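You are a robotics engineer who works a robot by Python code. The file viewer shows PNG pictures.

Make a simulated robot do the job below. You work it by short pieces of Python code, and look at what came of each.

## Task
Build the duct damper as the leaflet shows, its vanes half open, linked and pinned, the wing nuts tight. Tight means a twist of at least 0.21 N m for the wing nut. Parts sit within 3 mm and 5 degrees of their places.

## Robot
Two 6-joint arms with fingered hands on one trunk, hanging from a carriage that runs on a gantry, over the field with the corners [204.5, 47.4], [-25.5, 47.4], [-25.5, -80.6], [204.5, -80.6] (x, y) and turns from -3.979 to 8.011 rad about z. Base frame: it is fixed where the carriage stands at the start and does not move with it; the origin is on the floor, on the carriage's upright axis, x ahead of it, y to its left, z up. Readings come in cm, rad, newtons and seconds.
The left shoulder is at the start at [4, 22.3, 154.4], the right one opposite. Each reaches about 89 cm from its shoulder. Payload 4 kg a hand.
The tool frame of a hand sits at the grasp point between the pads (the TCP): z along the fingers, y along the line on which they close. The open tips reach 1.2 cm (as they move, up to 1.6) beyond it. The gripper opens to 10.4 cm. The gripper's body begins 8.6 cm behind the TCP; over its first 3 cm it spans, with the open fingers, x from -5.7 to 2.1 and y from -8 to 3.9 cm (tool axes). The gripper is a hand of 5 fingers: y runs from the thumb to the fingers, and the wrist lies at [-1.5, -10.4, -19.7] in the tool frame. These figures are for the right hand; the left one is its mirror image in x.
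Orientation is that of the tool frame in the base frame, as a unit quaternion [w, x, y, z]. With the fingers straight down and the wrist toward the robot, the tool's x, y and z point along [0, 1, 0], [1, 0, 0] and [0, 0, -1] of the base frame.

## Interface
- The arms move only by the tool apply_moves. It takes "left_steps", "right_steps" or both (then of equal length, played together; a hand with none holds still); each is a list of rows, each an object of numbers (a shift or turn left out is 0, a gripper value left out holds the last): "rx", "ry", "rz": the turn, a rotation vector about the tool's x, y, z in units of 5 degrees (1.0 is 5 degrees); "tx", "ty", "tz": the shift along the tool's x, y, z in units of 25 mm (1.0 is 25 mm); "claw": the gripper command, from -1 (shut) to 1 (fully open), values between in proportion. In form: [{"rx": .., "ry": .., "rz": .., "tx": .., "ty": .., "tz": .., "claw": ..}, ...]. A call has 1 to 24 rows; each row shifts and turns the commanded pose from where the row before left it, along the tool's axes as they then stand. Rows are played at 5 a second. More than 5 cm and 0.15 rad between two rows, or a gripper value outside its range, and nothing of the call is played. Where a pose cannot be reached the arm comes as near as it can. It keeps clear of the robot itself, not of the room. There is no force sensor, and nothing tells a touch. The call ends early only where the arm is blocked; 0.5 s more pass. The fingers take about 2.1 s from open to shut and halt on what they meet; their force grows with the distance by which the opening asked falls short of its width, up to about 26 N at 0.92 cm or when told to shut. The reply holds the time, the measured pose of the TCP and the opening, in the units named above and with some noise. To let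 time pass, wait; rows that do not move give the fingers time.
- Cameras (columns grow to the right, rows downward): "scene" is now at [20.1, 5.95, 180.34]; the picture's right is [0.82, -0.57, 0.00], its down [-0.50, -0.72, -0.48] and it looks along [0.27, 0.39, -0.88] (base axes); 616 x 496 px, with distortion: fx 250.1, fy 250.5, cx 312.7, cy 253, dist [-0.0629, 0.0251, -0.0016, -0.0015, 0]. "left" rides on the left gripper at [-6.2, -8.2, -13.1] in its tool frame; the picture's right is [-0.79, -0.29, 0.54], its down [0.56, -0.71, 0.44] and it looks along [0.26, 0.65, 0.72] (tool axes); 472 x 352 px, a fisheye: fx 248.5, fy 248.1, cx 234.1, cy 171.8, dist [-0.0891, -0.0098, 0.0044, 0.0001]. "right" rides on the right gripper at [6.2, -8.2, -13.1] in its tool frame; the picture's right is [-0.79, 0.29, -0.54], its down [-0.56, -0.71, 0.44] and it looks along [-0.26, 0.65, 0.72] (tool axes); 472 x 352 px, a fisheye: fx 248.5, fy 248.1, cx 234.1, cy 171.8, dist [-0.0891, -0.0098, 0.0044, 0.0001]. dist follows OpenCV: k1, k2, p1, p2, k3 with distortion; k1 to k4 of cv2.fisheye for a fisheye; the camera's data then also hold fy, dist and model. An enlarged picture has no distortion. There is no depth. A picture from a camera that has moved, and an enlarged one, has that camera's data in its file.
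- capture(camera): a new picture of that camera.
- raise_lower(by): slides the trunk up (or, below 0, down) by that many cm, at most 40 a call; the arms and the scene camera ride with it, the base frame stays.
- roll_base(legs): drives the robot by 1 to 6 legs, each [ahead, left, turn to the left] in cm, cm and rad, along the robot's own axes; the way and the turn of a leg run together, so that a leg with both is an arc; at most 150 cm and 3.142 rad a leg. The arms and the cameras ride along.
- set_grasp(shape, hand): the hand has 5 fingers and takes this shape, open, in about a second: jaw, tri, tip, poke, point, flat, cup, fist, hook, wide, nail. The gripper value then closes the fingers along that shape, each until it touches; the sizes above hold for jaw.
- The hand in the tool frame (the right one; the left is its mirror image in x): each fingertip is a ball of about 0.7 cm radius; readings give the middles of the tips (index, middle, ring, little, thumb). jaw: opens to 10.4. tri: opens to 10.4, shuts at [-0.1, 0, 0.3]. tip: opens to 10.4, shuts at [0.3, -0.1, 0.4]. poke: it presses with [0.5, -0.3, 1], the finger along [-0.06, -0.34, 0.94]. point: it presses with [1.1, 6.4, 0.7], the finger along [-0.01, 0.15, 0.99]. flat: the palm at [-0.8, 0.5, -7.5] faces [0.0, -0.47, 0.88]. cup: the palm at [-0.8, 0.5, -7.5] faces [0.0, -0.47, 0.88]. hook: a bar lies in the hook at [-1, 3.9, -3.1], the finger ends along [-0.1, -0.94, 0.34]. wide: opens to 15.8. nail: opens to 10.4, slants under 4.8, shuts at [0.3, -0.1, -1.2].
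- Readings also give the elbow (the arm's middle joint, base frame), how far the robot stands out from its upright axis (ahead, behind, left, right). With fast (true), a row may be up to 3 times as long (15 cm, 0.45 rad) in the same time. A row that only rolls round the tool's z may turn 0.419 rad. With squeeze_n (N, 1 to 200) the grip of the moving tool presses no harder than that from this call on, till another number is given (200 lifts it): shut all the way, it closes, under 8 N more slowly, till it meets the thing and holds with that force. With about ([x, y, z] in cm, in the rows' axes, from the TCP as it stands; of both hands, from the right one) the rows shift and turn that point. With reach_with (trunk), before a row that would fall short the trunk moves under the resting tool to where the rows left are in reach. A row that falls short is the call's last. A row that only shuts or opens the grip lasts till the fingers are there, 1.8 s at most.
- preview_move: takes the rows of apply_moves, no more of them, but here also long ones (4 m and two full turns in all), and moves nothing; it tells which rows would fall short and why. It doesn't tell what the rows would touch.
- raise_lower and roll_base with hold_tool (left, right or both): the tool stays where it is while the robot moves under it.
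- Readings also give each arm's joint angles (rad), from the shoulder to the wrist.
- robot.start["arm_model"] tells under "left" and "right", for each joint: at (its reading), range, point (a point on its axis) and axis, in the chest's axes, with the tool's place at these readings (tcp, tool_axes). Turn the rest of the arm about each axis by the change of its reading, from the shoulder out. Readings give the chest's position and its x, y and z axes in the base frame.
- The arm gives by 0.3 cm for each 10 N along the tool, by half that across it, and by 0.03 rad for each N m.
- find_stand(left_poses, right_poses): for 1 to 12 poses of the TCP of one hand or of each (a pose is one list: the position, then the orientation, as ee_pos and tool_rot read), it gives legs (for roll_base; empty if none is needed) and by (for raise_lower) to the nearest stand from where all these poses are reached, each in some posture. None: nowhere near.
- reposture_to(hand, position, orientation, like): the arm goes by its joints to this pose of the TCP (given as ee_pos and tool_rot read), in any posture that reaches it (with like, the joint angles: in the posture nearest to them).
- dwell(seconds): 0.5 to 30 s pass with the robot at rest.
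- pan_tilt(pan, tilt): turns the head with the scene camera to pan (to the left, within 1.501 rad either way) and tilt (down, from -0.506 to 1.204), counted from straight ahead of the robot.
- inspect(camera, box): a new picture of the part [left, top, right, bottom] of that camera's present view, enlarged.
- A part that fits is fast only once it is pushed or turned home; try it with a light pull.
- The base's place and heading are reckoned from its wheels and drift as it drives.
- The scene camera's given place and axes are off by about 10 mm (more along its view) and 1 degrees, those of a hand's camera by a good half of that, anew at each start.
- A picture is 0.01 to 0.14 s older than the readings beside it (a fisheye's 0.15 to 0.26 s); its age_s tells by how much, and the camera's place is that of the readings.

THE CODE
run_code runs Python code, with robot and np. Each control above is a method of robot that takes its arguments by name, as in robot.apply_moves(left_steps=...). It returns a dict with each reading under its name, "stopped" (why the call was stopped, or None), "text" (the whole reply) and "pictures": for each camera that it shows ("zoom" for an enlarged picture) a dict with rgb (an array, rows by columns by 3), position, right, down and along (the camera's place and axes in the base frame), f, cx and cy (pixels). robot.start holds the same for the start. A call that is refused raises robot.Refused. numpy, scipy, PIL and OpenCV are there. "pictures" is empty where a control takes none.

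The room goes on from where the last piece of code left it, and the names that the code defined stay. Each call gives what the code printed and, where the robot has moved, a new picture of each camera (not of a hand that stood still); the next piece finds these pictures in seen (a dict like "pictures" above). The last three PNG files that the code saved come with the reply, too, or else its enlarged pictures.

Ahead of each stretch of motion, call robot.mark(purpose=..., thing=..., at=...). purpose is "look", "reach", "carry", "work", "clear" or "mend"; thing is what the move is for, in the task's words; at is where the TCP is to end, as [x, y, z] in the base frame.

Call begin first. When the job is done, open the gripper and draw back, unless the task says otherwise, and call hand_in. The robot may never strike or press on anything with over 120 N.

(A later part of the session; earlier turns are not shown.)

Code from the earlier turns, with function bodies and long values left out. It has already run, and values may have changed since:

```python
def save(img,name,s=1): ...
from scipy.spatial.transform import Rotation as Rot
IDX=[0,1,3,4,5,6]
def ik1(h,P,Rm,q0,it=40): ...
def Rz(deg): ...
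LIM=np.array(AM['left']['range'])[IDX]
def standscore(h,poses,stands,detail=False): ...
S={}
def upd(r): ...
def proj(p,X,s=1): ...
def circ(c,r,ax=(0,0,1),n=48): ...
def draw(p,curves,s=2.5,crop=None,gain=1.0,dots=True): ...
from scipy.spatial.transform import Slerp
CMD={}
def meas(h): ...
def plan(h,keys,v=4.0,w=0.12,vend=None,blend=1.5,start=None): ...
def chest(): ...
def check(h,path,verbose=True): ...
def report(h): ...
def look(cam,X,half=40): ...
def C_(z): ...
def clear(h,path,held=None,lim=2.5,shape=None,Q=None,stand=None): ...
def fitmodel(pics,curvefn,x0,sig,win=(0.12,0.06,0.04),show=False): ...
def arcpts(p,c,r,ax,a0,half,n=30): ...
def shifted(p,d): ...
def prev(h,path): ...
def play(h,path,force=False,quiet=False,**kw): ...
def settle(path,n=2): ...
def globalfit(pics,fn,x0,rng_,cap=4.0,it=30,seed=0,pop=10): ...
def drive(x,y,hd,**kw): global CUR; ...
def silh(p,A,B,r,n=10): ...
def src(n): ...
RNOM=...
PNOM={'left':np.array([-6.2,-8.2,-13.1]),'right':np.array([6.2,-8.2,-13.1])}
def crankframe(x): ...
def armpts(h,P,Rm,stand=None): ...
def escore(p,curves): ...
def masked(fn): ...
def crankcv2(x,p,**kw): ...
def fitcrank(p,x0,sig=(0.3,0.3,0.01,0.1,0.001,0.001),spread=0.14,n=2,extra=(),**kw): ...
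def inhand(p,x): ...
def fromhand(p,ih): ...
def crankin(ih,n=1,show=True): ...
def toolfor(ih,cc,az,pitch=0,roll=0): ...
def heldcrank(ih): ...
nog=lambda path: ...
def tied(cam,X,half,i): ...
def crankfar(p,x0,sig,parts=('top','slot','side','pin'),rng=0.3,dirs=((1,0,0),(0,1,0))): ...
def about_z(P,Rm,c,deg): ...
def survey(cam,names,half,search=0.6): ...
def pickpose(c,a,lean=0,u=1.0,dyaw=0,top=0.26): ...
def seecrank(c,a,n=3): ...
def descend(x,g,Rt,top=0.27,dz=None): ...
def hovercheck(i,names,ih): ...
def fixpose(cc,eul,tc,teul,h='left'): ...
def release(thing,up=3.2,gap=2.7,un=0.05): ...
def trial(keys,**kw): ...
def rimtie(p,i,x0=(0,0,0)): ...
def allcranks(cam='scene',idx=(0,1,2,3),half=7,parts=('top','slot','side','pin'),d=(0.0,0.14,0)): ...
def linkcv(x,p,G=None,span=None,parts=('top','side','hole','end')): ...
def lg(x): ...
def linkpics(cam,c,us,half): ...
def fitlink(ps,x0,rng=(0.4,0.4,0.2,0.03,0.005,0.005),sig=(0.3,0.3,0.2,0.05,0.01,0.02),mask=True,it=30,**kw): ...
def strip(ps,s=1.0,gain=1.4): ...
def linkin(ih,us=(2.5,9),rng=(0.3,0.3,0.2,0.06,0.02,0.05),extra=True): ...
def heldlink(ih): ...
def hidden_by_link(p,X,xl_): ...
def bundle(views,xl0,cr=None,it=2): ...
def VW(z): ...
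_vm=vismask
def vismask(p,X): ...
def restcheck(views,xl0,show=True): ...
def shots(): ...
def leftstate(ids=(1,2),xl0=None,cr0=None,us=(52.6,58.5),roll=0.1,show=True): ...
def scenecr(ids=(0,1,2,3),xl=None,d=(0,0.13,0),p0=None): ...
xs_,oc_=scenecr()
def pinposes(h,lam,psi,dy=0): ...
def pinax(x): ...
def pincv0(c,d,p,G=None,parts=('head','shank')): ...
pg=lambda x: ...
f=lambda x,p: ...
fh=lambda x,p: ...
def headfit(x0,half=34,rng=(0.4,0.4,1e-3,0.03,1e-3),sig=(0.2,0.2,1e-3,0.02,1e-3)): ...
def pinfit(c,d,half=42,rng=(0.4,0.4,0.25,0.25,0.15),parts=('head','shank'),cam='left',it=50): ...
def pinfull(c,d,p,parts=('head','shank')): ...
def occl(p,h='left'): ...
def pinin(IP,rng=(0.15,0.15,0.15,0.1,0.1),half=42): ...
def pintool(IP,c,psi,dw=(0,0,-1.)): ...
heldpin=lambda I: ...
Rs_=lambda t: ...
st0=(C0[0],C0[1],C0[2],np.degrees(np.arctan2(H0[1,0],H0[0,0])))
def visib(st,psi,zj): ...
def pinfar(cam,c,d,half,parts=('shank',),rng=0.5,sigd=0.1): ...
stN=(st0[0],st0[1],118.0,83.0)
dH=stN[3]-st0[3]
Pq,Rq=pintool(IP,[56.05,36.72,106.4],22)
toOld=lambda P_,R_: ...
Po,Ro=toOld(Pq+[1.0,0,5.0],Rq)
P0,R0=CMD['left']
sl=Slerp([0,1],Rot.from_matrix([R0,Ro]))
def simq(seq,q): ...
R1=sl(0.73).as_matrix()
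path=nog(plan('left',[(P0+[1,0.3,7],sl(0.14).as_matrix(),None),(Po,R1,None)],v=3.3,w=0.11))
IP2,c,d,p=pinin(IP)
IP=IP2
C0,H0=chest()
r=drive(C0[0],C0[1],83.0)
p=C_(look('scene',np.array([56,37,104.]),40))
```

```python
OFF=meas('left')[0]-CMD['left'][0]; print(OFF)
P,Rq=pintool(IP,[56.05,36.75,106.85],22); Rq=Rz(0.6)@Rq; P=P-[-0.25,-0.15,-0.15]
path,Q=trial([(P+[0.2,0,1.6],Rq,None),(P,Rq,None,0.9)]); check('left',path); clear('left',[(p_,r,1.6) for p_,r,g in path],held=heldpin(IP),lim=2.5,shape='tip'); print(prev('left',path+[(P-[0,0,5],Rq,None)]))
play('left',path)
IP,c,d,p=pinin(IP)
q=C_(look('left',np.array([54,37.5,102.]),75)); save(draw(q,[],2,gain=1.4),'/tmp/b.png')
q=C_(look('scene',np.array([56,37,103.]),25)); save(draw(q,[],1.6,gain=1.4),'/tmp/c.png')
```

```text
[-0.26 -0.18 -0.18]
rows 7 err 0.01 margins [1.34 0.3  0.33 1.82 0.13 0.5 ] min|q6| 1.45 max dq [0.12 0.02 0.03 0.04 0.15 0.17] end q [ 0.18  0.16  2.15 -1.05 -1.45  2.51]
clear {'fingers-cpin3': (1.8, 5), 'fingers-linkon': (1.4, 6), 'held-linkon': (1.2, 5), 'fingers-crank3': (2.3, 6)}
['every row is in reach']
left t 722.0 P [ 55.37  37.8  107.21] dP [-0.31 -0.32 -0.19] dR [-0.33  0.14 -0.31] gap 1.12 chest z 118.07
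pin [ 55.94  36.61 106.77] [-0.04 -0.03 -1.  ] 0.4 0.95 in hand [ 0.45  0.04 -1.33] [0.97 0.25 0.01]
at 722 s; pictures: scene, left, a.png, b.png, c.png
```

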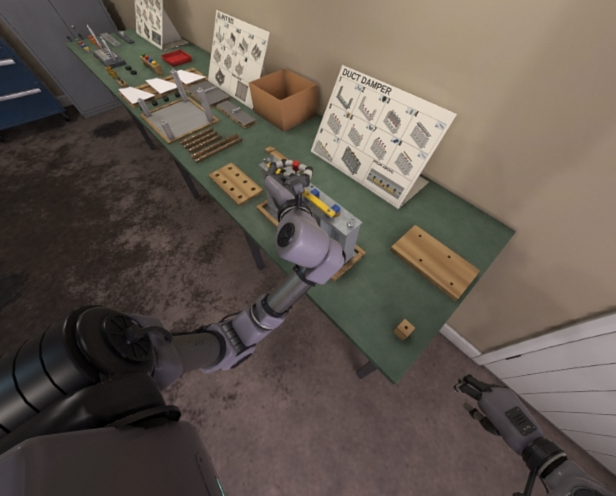

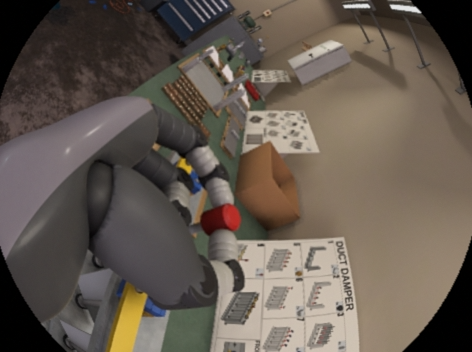

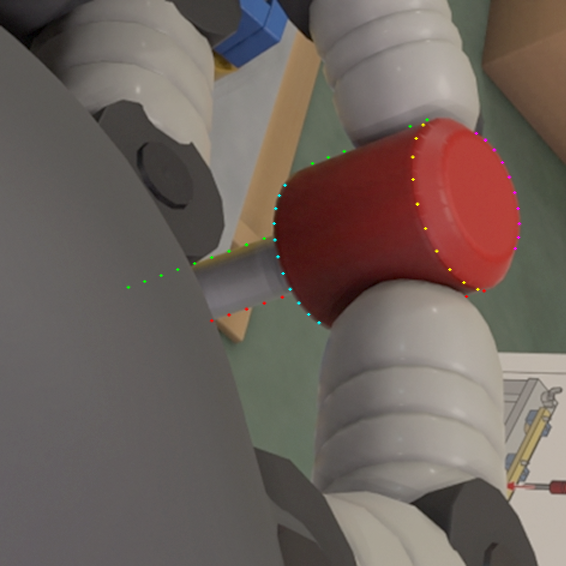

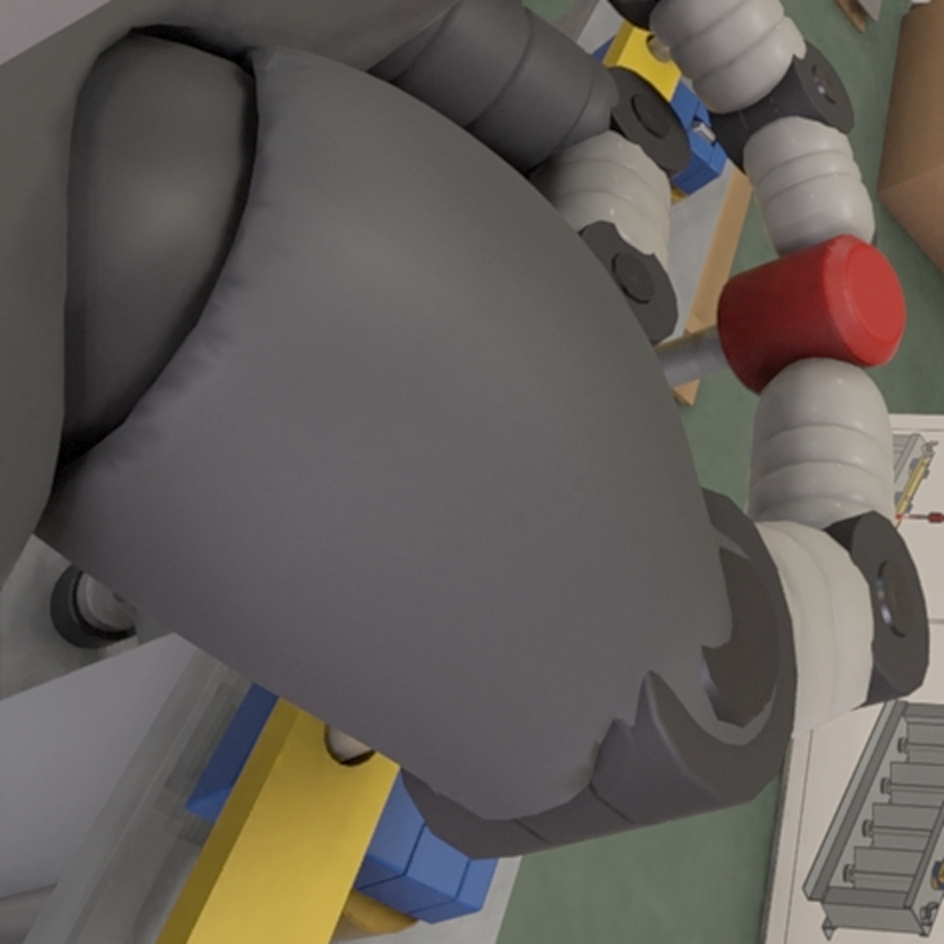

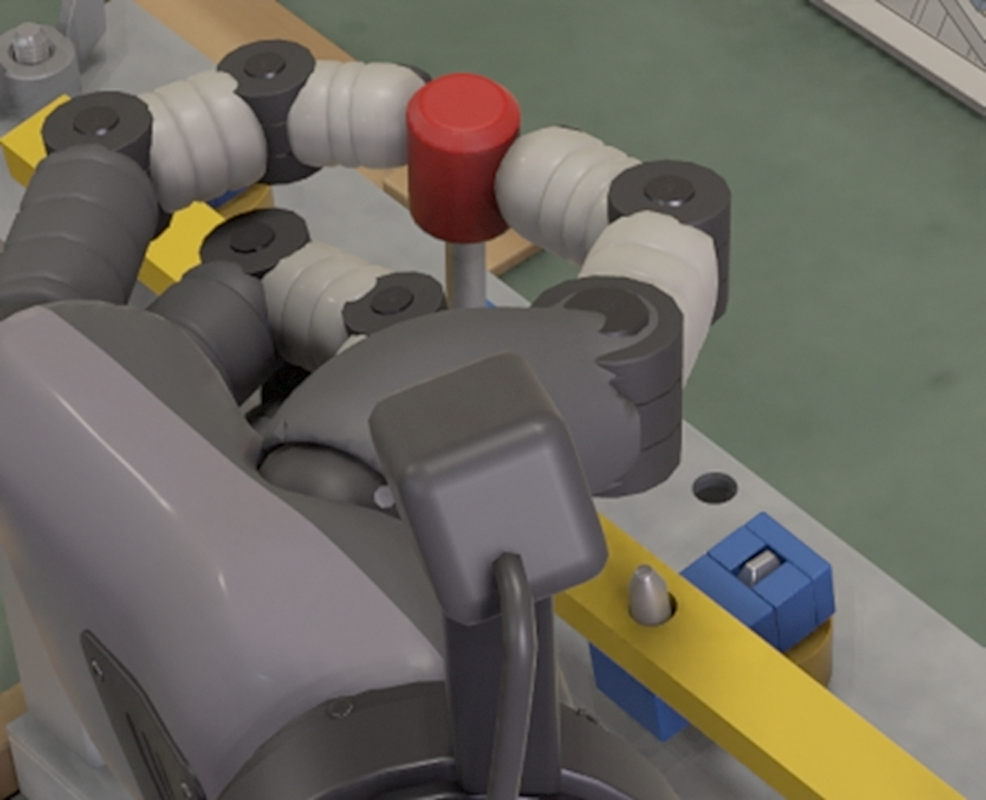

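```python
CMD['right']=meas('right'); Pr,Rr=CMD['right']; pR=robot.capture(camera='right')['pictures']['right']; print(pR['position'],Pr)
best=[]
for dx in (-14,-20,-26):
  for dy in (14,20,26):
    for dz in (24,30):
      for yw in (-20,-10,0,10):
        Pn=Pr+[dx,dy,dz]; Rn=Rz(yw)@Rr; cam=Pn+Rn@PNOM['right']; v=np.array([56,37,101.5])-cam; vc=(Rn@RNOM['right']).T@v; th=np.arccos(vc[2]/np.linalg.norm(vc)); uv=np.array([234,172])+248*th*(1-0.089*th*th)*vc[:2]/np.linalg.norm(vc[:2])
        mg=standscore('right',[(Pn,Rn)],[(*chest()[0],83.3)])[0,0]
        if mg>0.15 and uv[1]>28 and 45<uv[0]<230: best.append((round(np.degrees(np.arctan2(-v[1],-v[0])),1),dx,dy,dz,yw,round(mg,2),uv.round().tolist(),cam.round().tolist()))
for b in sorted(best)[::-1][:8]: print(b)
```

```text
[123.85  25.13  87.82] [114.66  35.41  78.36]
at 722 s; pictures: none, as the robot has not moved
```

```python
rng_=np.random.default_rng(0); N=4000; cand=[]; T0=np.array([56,37,101.5])
for k in range(N):
    cam=np.array([rng_.uniform(88,120),rng_.uniform(36,58),rng_.uniform(103,122)]); Rn=Rot.from_rotvec(rng_.normal(0,0.5,3)).as_matrix()@Rr
    vc=(Rn@RNOM['right']).T@(T0-cam); th=np.arccos(vc[2]/np.linalg.norm(vc)); uv=np.array([234,172])+248*th*(1-0.089*th*th)*vc[:2]/np.linalg.norm(vc[:2])
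    if th<0.85 and uv[1]>30 and uv[1]<320 and (uv[0]<200 or uv[1]<80 and uv[0]<350): cand.append((cam-Rn@PNOM['right'],Rn,cam,uv))
mg=standscore('right',[(a,b) for a,b,_,_ in cand],[(*chest()[0],83.3)])[0]; print(len(cand),(mg>0.15).sum(),S['right_joint angles'])
sc=[np.degrees(np.arctan2(c_[1]-37,c_[0]-56))-10*Rot.from_matrix(Rr.T@b).magnitude() if m>0.15 else -99 for (a,b,c_,_),m in zip(cand,mg)]
for i in np.argsort(sc)[::-1][:6]:
    a,b,c_,uv=cand[i]; print(i,round(sc[i],1),a,c_,uv.round(),round(mg[i],2),np.degrees(Rot.from_matrix(b@Rr.T).as_rotvec()).round(),armpts('right',a,b)[1:4])
```

```text
985 15 [0.271, 0.094, 0.0, 1.789, 1.038, -1.614, -1.014]
249 3.6 [105.26  57.52 105.27] [117.68  47.25 109.47] [ 55. 135.] 0.15 [-6. 33. -3.] ('wall', np.float64(26.9), array([122.3,  20.8, 106.5]))
362 0.8 [105.88  55.4  111.16] [119.31  45.59 110.34] [ 79. 119.] 0.19 [23. 30. 11.] ('bench', np.float64(26.7), array([123.5,  20.1, 105. ]))
704 -1.5 [103.92  50.16 104.5 ] [118.79  42.71 105.23] [126. 144.] 0.17 [10. 33. 18.] ('bench', np.float64(23.8), array([122.6,  18.3, 101.2]))
267 -1.9 [106.16  53.54 110.96] [117.66  42.81 116.42] [ 47. 187.] 0.15 [-15.  37. -13.] ('bench', np.float64(23.4), array([122.1,  18.3, 101.1]))
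842 -2.0 [105.36  52.66 111.1 ] [119.74  44.44 109.41] [129.  99.] 0.18 [39. 20. 23.] ('bench', np.float64(25.0), array([123. ,  19.2, 103. ]))
397 -2.1 [102.08  54.45 110.26] [116.7   46.66 108.54] [ 84. 272.] 0.15 [-17.  61.   6.] ('wall', np.float64(25.4), array([122.4,  21. , 107.2]))
at 722 s; pictures: none, as the robot has not moved
```

```python
a,b,c_,uv=cand[362]; sl2=Slerp([0,1],Rot.from_matrix([Rr,b]))
path=nog(settle(plan('right',[(Pr+[-1,7,15],sl2(0.4).as_matrix(),None),(a,b,None)],v=3.8,w=0.12),1)); ok=check('right',path); clear('right',path,lim=8); print(prev('right',path))
robot.mark(purpose='look',thing='red pin (its tip and the hole, hidden by the left hand)',at=[float(v) for v in a])
play('right',path)
pr=C_(look('right',np.array([56,37,103.5]),14)); save(draw(pr,[],2.2,gain=1.4),'/tmp/b.png')
```

```text
rows 13 err 0.0 margins [1.45 0.19 0.72 1.3  0.39 1.78] min|q6| 1.45 max dq [0.1  0.02 0.14 0.07 0.03 0.07] end q [ 1.09  0.02  1.05  1.56 -1.45 -1.22]
clear {}
['every row is in reach']
right t 725.0 P [106.11  55.54 111.15] dP [ 0.23  0.14 -0.01] dR [-0.37  0.08 -0.14] gap 2.63 chest z 118.07
at 725 s; pictures: scene, right, b.png
```

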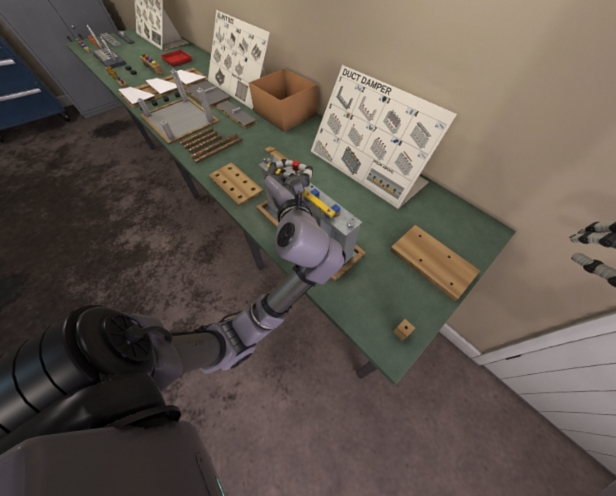

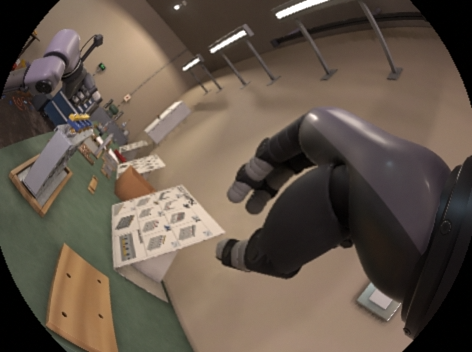

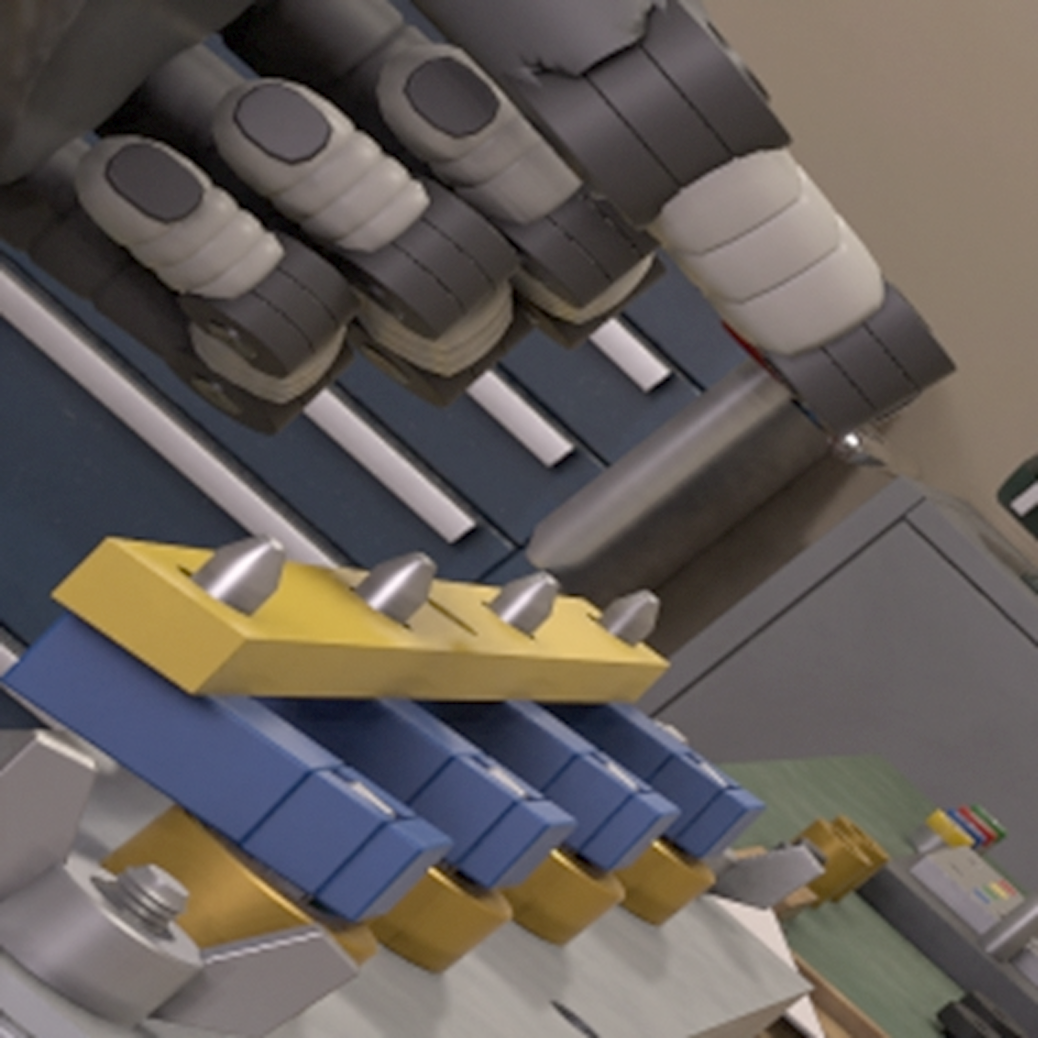

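```python
LREF=xs_.copy(); CREF={i:oc_[i].copy() for i in oc_}
def pinbundle(c0,d0,lref=None,cref=None,fit_link=False,tipmin=101.85,show=True):
    lref=LREF if lref is None else lref; cref=cref or CREF; O=np.array([56,38,101.]); cams=['left','right','scene']; ps=[]
    V=[('left',c0-0.4*d0,40,'P',None),('left',(61,37.5,101.5),60,'T',([2],4.0,9)),('scene',c0-0.2*d0,9,'P',None),('scene',(63.5,37.5,101.3),17,'T',([2,3],2.8,12)),('right',c0+2.2*d0,10,'P',None),('right',(60,37.5,101.3),13,'T',([3],-12,12))]
    for cam,X,half,kind,par in V:
        p=C_(look(cam,np.array(X,float),half)); p.update(kind=kind,par=par,k=5+3*cams.index(cam),sub={}); ps.append(p)
    e1=np.cross(d0,[0,1,0]); e1/=np.linalg.norm(e1); e2=np.cross(d0,e1); D=lambda x:(d0+x[3]*e1+x[4]*e2)/np.linalg.norm(d0+x[3]*e1+x[4]*e2)
    def f(x,p):
        dl=x[p['k']:p['k']+3]; out=[]; H_,W_=p['rgb'].shape[:2]
        for key in (['P'] if p['kind']=='P' else ['L']+list(p['par'][0])):
            q=p['sub'].setdefault(key,{k:v for k,v in p.items() if k not in('sub','_vis','_mk','_pv')})
            cv=pinfull(x[:3],D(x),q,('shank',) if p['cam']=='right' else ('head','shank')) if key=='P' else linkcv(lref,q,parts=('top','side','end')) if key=='L' else crankcv2(cref[key],q,parts=('top','side','pin'))
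            if '_mk' not in q:
                q['_mk']=[]
                for X,_ in cv:
                    uv=proj(p,X); m=(uv[:,0]>8)&(uv[:,0]<W_-8)&(uv[:,1]>8)&(uv[:,1]<H_-8)
                    if key=='P':
                        t=(X-x[:3])@D(x); m&=((t>0.5)&(X[:,2]>tipmin)) if p['cam']=='right' else (t<(1.0 if p['cam']=='left' else 1.7))&(X[:,2]>tipmin)
                    elif key=='L': m&=(X[:,0]-lref[0]>p['par'][1])&(X[:,0]-lref[0]<p['par'][2])
                    else: m&=~hidden_by_link(p,X,lref)
                    if p['cam']=='left': m&=_vm(q,X)
                    q['_mk'].append(m)
            out+=[(X[m]+dl,pol) for (X,pol),m in zip(cv,q['_mk']) if m.sum()>=2]
        return out
    x=np.r_[c0,0,0,np.zeros(9)]
    for p in ps: f(x,p)
    for cam in cams:
        sub=[p for p in ps if p['cam']==cam and p['kind']=='T']; k=sub[0]['k']
        def g(d,p): y=x.copy(); y[k:k+3]=d; return f(y,p)
        d,s=globalfit(sub,g,np.zeros(3),np.array([0.45,0.45,0.4]),it=30); d,sd,e=fitmodel(sub,g,d*1.0,[0.15,0.15,0.15],win=(0.08,0.05)); x[k:k+3]=d; print(cam,'tie',d,round(s,2),end='; ')
    sub=[p for p in ps if p['kind']=='P']
    def g(y,p): z=x.copy(); z[:5]=y; return f(z,p)
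    y,s=globalfit(sub,g,x[:5],np.array([0.45,0.45,0.35,0.07,0.07]),it=60); x[:5]=y
    x,sd,e=fitmodel(ps,f,x,np.r_[0.3,0.3,0.3,0.05,0.05,np.full(9,0.15)],win=(0.08,0.05,0.04)); d=D(x)
    for p in ps: p['cv']=[c for c,_ in f(x,p)]
    print('\njunction',x[:3],'dir',d.round(3),'tip',x[:3]+3.8*d,'sd',sd[:5].round(3),round(e,2),round(s,2),'ties',x[5:].reshape(3,3).round(2).tolist())
    if show: save(np.vstack([strip(ps[0::2],1.0),strip(ps[1::2],1.0)]),'/tmp/a.png')
    return x[:3],d,x
cj,dj,xx=pinbundle(np.array([55.95,36.65,106.8]),np.array([-0.02,-0.02,-1.]))
print('link hole top',LREF[:3])
```

```text
left tie [ 0.21  0.06 -0.12] 1.0; right tie [-1.03 -0.05  0.07] 0.99; scene tie [-0.    0.19 -0.13] 1.0; 
junction [ 55.65  36.69 106.79] dir [ 0.04  0.03 -1.  ] tip [ 55.81  36.82 103.  ] sd [0.01 0.01 0.02 0.01 0.  ] 0.8 0.86 ties [[0.32, -0.01, 0.0], [-1.03, -0.05, 0.07], [-0.0, 0.18, -0.12]]
link hole top [ 56.04  36.69 101.72]
at 725 s; pictures: a.png
```

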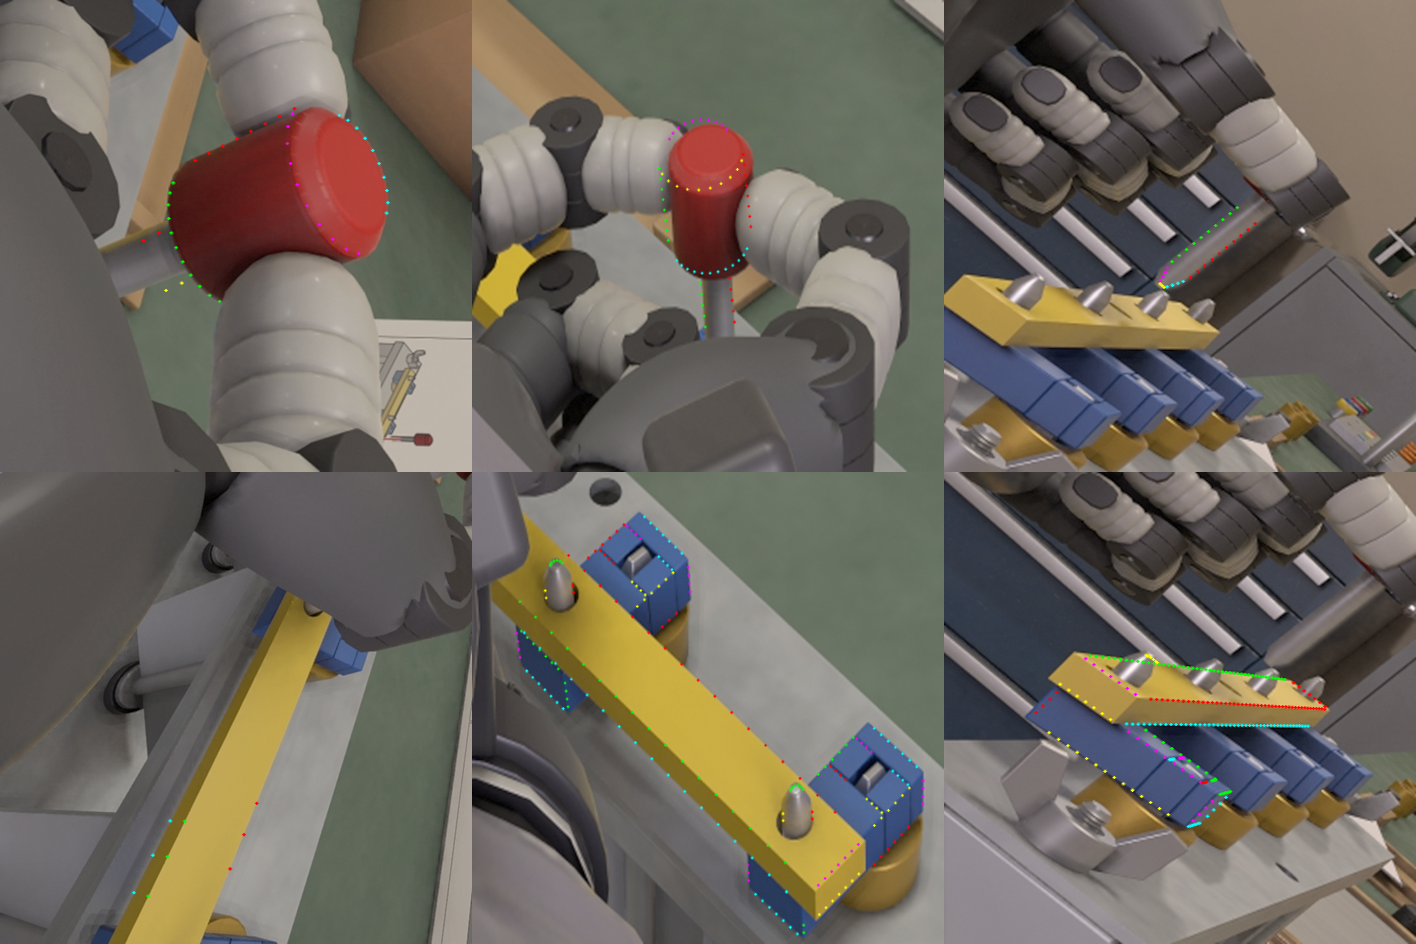

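```python
def pinbundle(c0,d0,lref=None,cref=None,tipmin=101.85,show=True,r0=(-1.0,-0.05,0.07),useleft=True,shs=1.7):
    lref=LREF if lref is None else lref; cref=cref or CREF; cams=['left','right','scene']; ps=[]
    V=[('left',c0-0.4*d0,40,'P',None),('scene',c0-0.2*d0,9,'P',None),('scene',(63.5,37.5,101.3),17,'T',([2,3],2.8,12)),('right',c0+2.2*d0,10,'P',None),('right',(60,37.5,101.3),13,'T',([3],-12,12))]
    for cam,X,half,kind,par in V:
        p=C_(look(cam,np.array(X,float),half)); p.update(kind=kind,par=par,k=5+3*cams.index(cam),sub={}); ps.append(p)
    e1=np.cross(d0,[0,1,0]); e1/=np.linalg.norm(e1); e2=np.cross(d0,e1); D=lambda x:(d0+x[3]*e1+x[4]*e2)/np.linalg.norm(d0+x[3]*e1+x[4]*e2)
    def f(x,p):
        dl=x[p['k']:p['k']+3]; out=[]; H_,W_=p['rgb'].shape[:2]
        for key in (['P'] if p['kind']=='P' else ['L']+list(p['par'][0])):
            q=p['sub'].setdefault(key,{k:v for k,v in p.items() if k not in('sub','_vis','_mk','_pv')})
            cv=pinfull(x[:3],D(x),q,('shank',) if p['cam']=='right' else ('head','shank')) if key=='P' else linkcv(lref,q,parts=('top','side','end')) if key=='L' else crankcv2(cref[key],q,parts=('top','side','pin'))
            if '_mk' not in q:
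                q['_mk']=[]
                for X,_ in cv:
                    uv=proj(p,X); m=(uv[:,0]>8)&(uv[:,0]<W_-8)&(uv[:,1]>8)&(uv[:,1]<H_-8)
                    if key=='P':
                        t=(X-x[:3])@D(x); m&=((t>0.5)&(X[:,2]>tipmin)) if p['cam']=='right' else (t<(1.0 if p['cam']=='left' else shs))&(X[:,2]>tipmin)
                    elif key=='L': m&=(X[:,0]-lref[0]>p['par'][1])&(X[:,0]-lref[0]<p['par'][2])
                    else: m&=~hidden_by_link(p,X,lref)
                    if p['cam']=='left': m&=_vm(q,X)
                    q['_mk'].append(m)
            out+=[(X[m]+dl,pol) for (X,pol),m in zip(cv,q['_mk']) if m.sum()>=2]
        return out
    x=np.r_[c0,0,0,np.zeros(3),r0,np.zeros(3)]
    for p in ps: f(x,p)
    def shiftfit(sub,k,rg,sg):
        def g(d,p): y=x.copy(); y[k:k+3]=d; return f(y,p)
        d,s=globalfit(sub,g,x[k:k+3].copy(),np.array(rg),it=30); d,sd,e=fitmodel(sub,g,d*1.0,sg,win=(0.08,0.05)); x[k:k+3]=d; return s
    for cam in cams[1:]: sub=[p for p in ps if p['cam']==cam and p['kind']=='T']; shiftfit(sub,sub[0]['k'],[0.4,0.4,0.4],[0.15]*3)
    sub=[p for p in ps if p['kind']=='P' and p['cam']!='left']
    def g(y,p): z=x.copy(); z[:5]=y; return f(z,p)
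    y,s=globalfit(sub,g,x[:5],np.array([0.45,0.45,0.35,0.07,0.07]),it=80); x[:5]=y
    shiftfit(ps[:1],5,[0.5,0.5,0.4],[0.2]*3)
    x,sd,e=fitmodel(ps if useleft else ps[1:],f,x,np.r_[0.3,0.3,0.3,0.05,0.05,np.full(3,0.3),np.full(6,0.15)],win=(0.08,0.05,0.04)); d=D(x)
    for p in ps: p['cv']=[c for c,_ in f(x,p)]
    print('junction',x[:3],'dir',d.round(3).tolist(),'tip',x[:3]+3.8*d,'sd',sd[:5].round(3),round(e,2),round(s,2),'ties',x[5:].reshape(3,3).round(2).tolist())
    if show: save(strip([ps[0],ps[1],ps[3]],1.15),'/tmp/a.png'); save(strip([ps[2],ps[4]],1.7),'/tmp/b.png')
    return x[:3],d,x
cj,dj,xx=pinbundle(np.array([55.85,36.65,106.8]),np.array([0.0,0.0,-1.]),useleft=False)
cj,dj,xx=pinbundle(np.array([55.85,36.65,106.8]),np.array([0.0,0.0,-1.]))
```

```text
junction [ 55.68  36.78 106.69] dir [-0.007, -0.002, -1.0] tip [ 55.65  36.77 102.89] sd [0.01 0.01 0.01 0.   0.  ] 0.8 0.98 ties [[0.38, -0.18, 0.21], [-1.04, -0.05, 0.07], [0.0, 0.18, -0.12]]
junction [ 55.63  36.81 106.64] dir [-0.003, -0.004, -1.0] tip [ 55.62  36.8  102.84] sd [0.01 0.01 0.01 0.   0.  ] 0.81 0.98 ties [[0.32, -0.18, 0.17], [-1.04, -0.05, 0.07], [-0.0, 0.19, -0.12]]
at 725 s; pictures: a.png, b.png
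```

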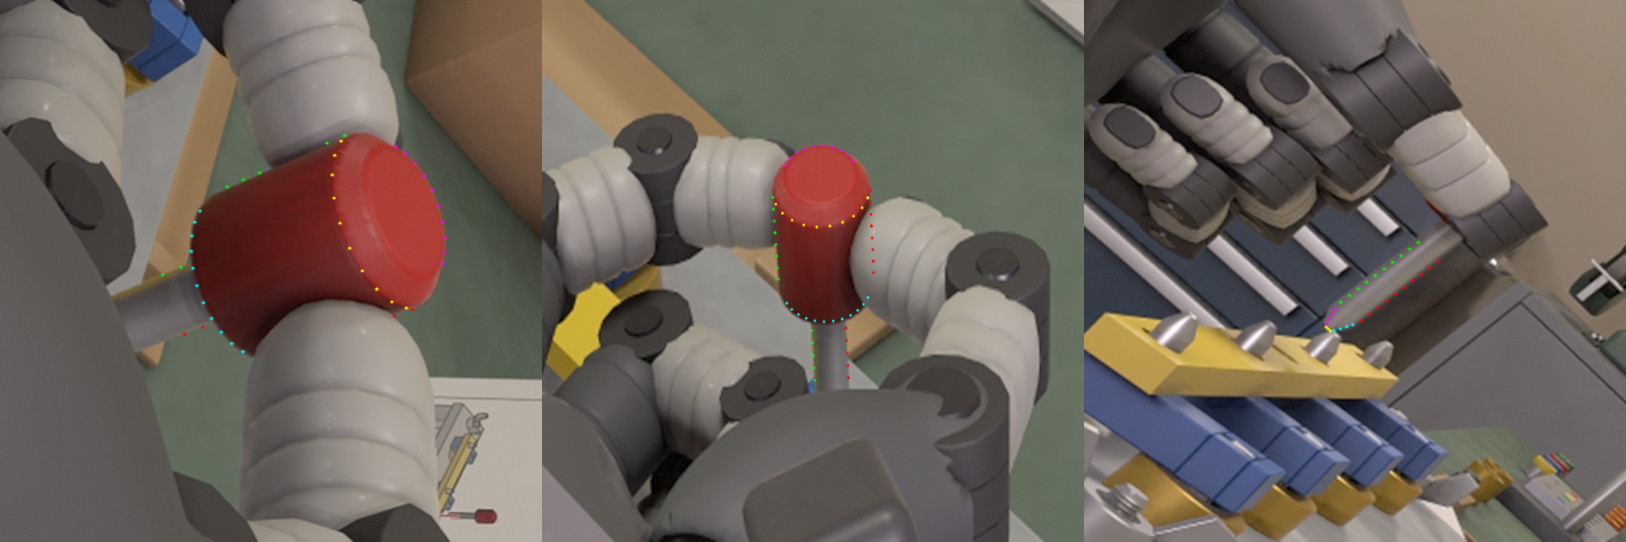

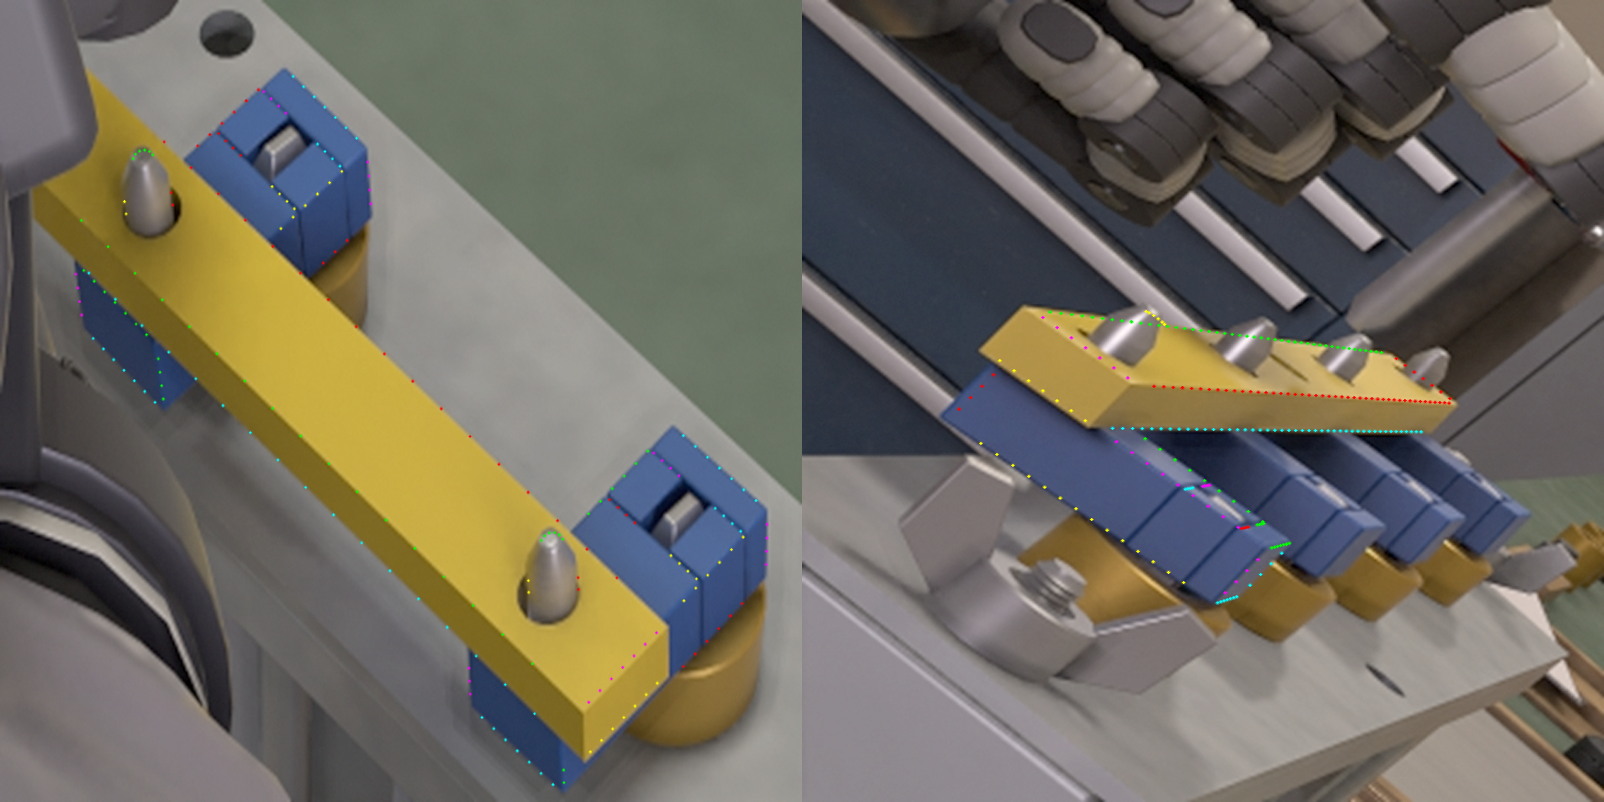

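```python
def righttie(lref=None,cref=None,x0=(0,0)):
    lref=LREF if lref is None else lref; cref=cref or CREF
    p=C_(look('right',np.array([56,37,101.8]),7)); cl,Rl=crankframe(lref)
    def f(x,p):
        dl=np.r_[0,x]; o=[]; us=np.linspace(-2.5,2.5,8)
        o+=[(np.array([cl+Rl@[u,0.7,w] for u in us])+dl,0) for w in (0,-0.8)]
        for i in (1,2):
            cc,Rc=crankframe(cref[i]); b=cc+Rc@[2.095,0,0]+dl; ax=Rc[:,2]; A=silh(p,b+ax*1.08,b+ax*1.09,0.293,2); B=silh(p,b+ax*1.6,b+ax*1.61,0.13,2)
            for (a_,_),(b_,_) in zip(A,B): o.append((np.linspace(a_[0]+0.15*(b_[0]-a_[0]),b_[0]-0.1*(b_[0]-a_[0]),5),0))
            o+=silh(p,b+ax*0.85,b+ax*1.05,0.293,3); o.append((arcpts(p,b+ax*1.61,0.1,ax,180,70,4),0))
        return o
    xg,s=globalfit([p],f,np.array(x0,float),np.array([0.45,0.45]),it=30); x,sd,e=fitmodel([p],f,xg,[0.2,0.2],win=(0.08,0.05)); p['cv']=[c for c,_ in f(x,p)]+[circ(cl+np.r_[0,x],0.362,Rl[:,2],16)]
    return np.r_[0,x],p,s
dr,p,s=righttie(); print(dr,s); save(draw(p,p['cv'],2,gain=1.3),'/tmp/c.png')
def pinsolve(c0,d0,dr,ds,tipmin=101.85,shs=1.7):
    ps=[shifted(C_(look('scene',c0-0.2*d0,9)),-ds),shifted(C_(look('right',c0+2.2*d0,10)),-dr)]
    e1=np.cross(d0,[0,1,0]); e1/=np.linalg.norm(e1); e2=np.cross(d0,e1); D=lambda x:(d0+x[3]*e1+x[4]*e2)/np.linalg.norm(d0+x[3]*e1+x[4]*e2)
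    def f(x,p):
        cv=pinfull(x[:3],D(x),p,('shank',) if p['cam']=='right' else ('head','shank'))
        if '_m3' not in p: p['_m3']=[((X[:,2]>tipmin)&(((X-x[:3])@D(x)>0.5) if p['cam']=='right' else ((X-x[:3])@D(x)<shs))) for X,_ in cv]
        return [(X[m],0) for (X,_),m in zip(cv,p['_m3']) if m.sum()>=2]
    x=np.r_[c0,0,0]; [f(x,p) for p in ps]; y,s=globalfit(ps,f,x,np.array([0.45,0.45,0.35,0.06,0.06]),it=80); x,sd,e=fitmodel(ps,f,y,[0.3,0.3,0.3,0.03,0.03],win=(0.08,0.05,0.04)); d=D(x)
    for p in ps: p['cv']=[c for c,_ in f(x,p)]
    print('junction',x[:3],'dir',d.round(3).tolist(),'tip',x[:3]+3.8*d,round(e,2),round(s,2)); save(strip(ps,1.4),'/tmp/a.png'); return x[:3],d
DSC=xx[11:14].copy(); cj,dj=pinsolve(cj,dj,dr,DSC)
```

```text
[0.   0.09 0.21] 1.0
junction [ 55.7   36.76 106.65] dir [0.013, -0.018, -1.0] tip [ 55.75  36.69 102.86] 0.86 0.98
at 725 s; pictures: c.png, a.png
```

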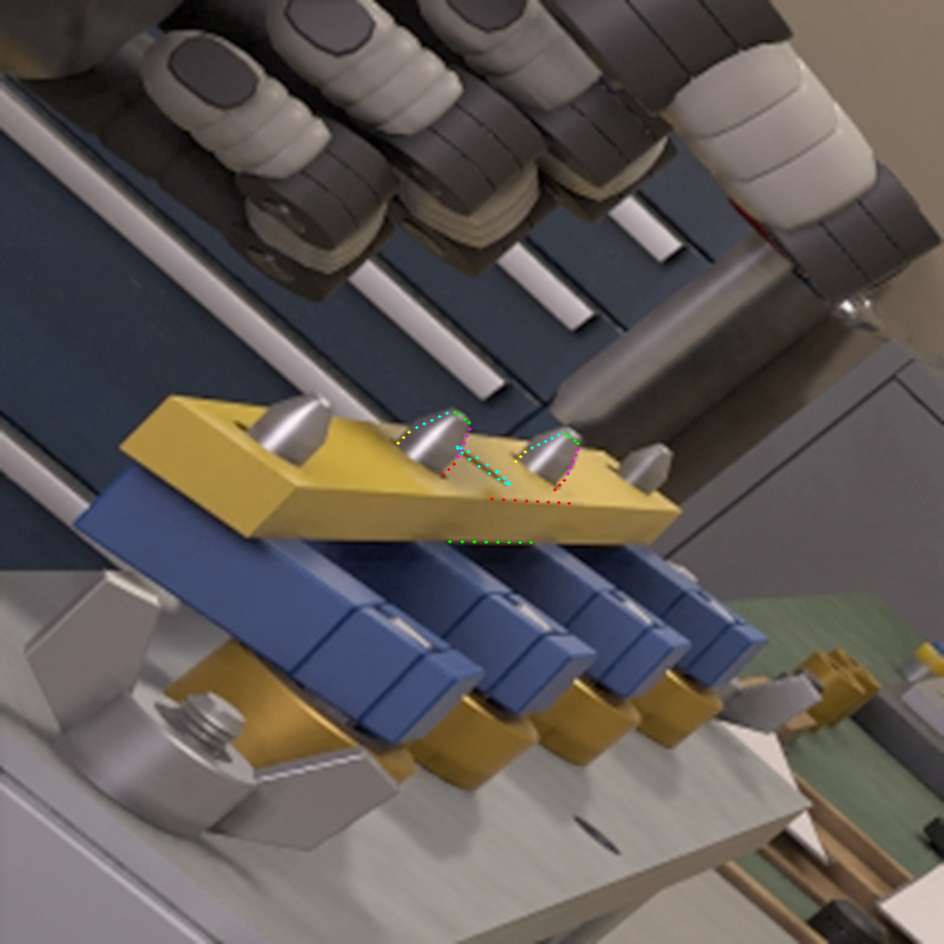

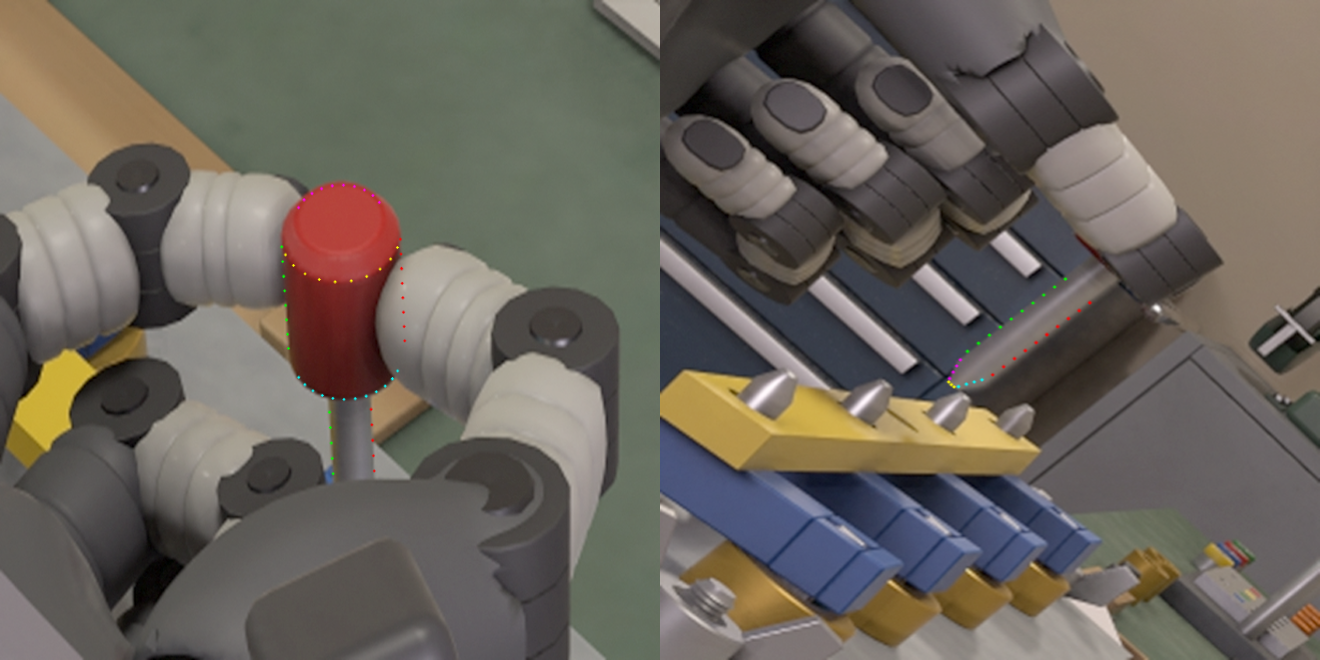

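```python
print(cj,dj,dr,DSC)
cj,dj=pinsolve(cj,dj,dr,DSC)
z=look('scene',np.array([56,37,102.5]),22); save(z['rgb'],'/tmp/b.png')
z=robot.capture(camera='left')['pictures']['left']; z2=robot.capture(camera='right')['pictures']['right']; save(np.hstack([z['rgb'],z2['rgb']]),'/tmp/c.png',1.5)
print(meas('left'))
```

```text
[ 55.7   36.76 106.65] [ 0.01 -0.02 -1.  ] [0.   0.09 0.21] [-0.    0.19 -0.12]
junction [ 55.65  36.8  106.66] dir [-0.005, -0.006, -1.0] tip [ 55.63  36.78 102.86] 0.95 0.98
(array([ 55.35,  37.8 , 107.2 ]), array([[ 0.2 , -0.9 , -0.38],
       [ 0.06, -0.38,  0.93],
       [-0.98, -0.21, -0.03]]))
at 725 s; pictures: a.png, b.png, c.png
```

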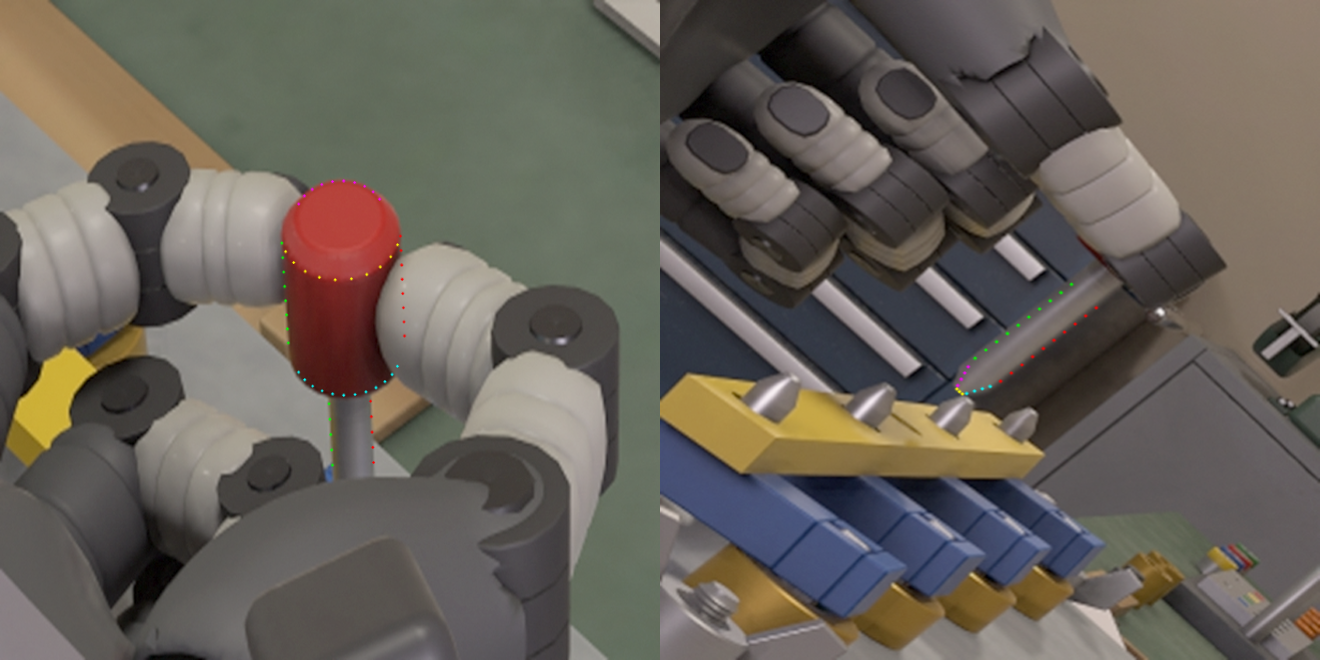

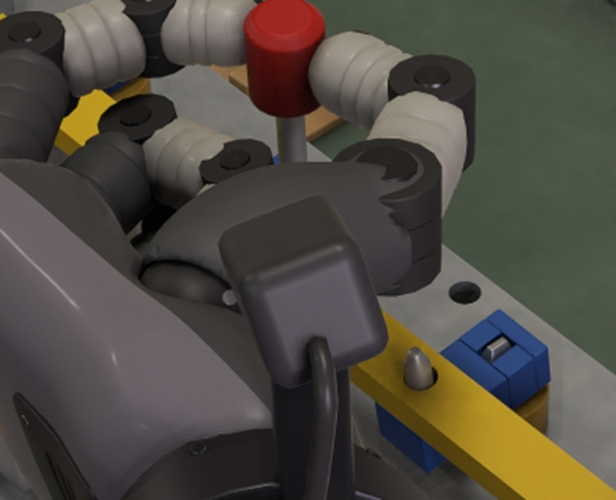

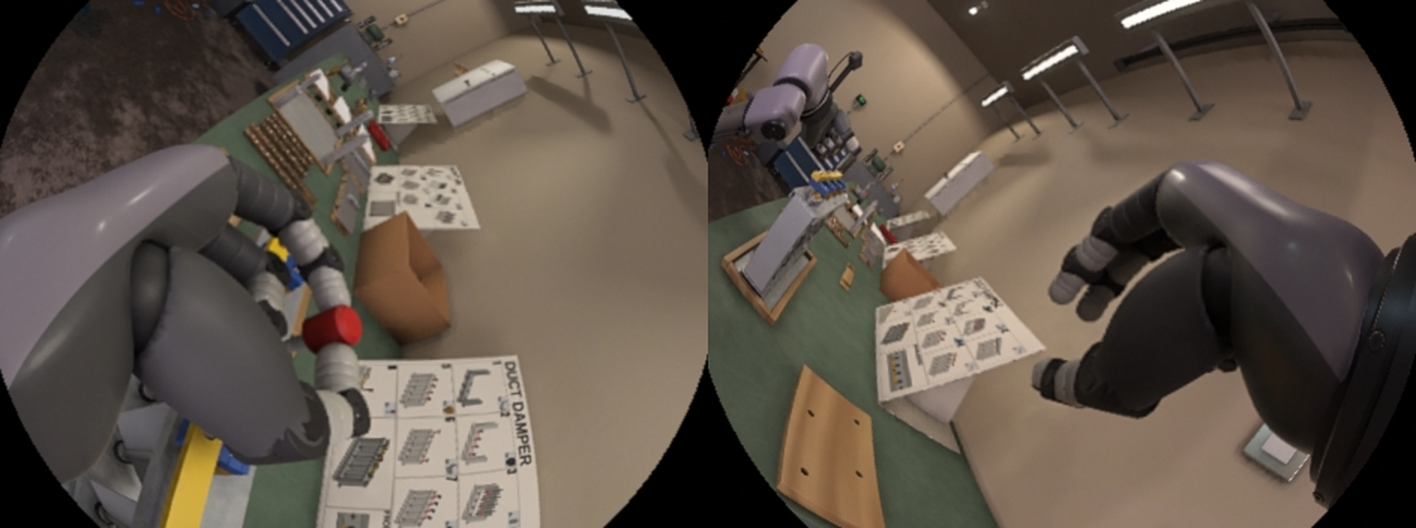

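```python
P0,R0=CMD['left']
P1=P0+np.array([0.37,-0.04,-0.85])
robot.mark(purpose='carry',thing='red pin',at=[float(v) for v in P1])
path=[(P0+[0.25,-0.03,-0.35],R0,None),(P1,R0,None),(P1,R0,None)]
play('left',path)
cj,dj=pinsolve(cj+[0.37,-0.04,-0.85],dj,dr,DSC,tipmin=101.8)
print(meas('left')[0])
z=look('right',np.array([56,37,101.9]),6); p=shifted(C_(z),-dr); cl,Rl=crankframe(LREF); print(cl)
save(draw(p,[circ(cl,0.362,Rl[:,2],24)],1.5,gain=1.4),'/tmp/b.png')
```

```text
left t 725.7 P [ 55.83  37.91 106.32] dP [-0.22 -0.17 -0.23] dR [-0.42  0.   -0.32] gap 1.13 chest z 118.07
junction [ 56.28  36.59 105.92] dir [-0.011, -0.0, -1.0] tip [ 56.24  36.59 102.12] 0.78 0.97
[ 55.83  37.91 106.32]
[ 56.04  36.69 101.72]
at 726 s; pictures: scene, left, a.png, b.png
```

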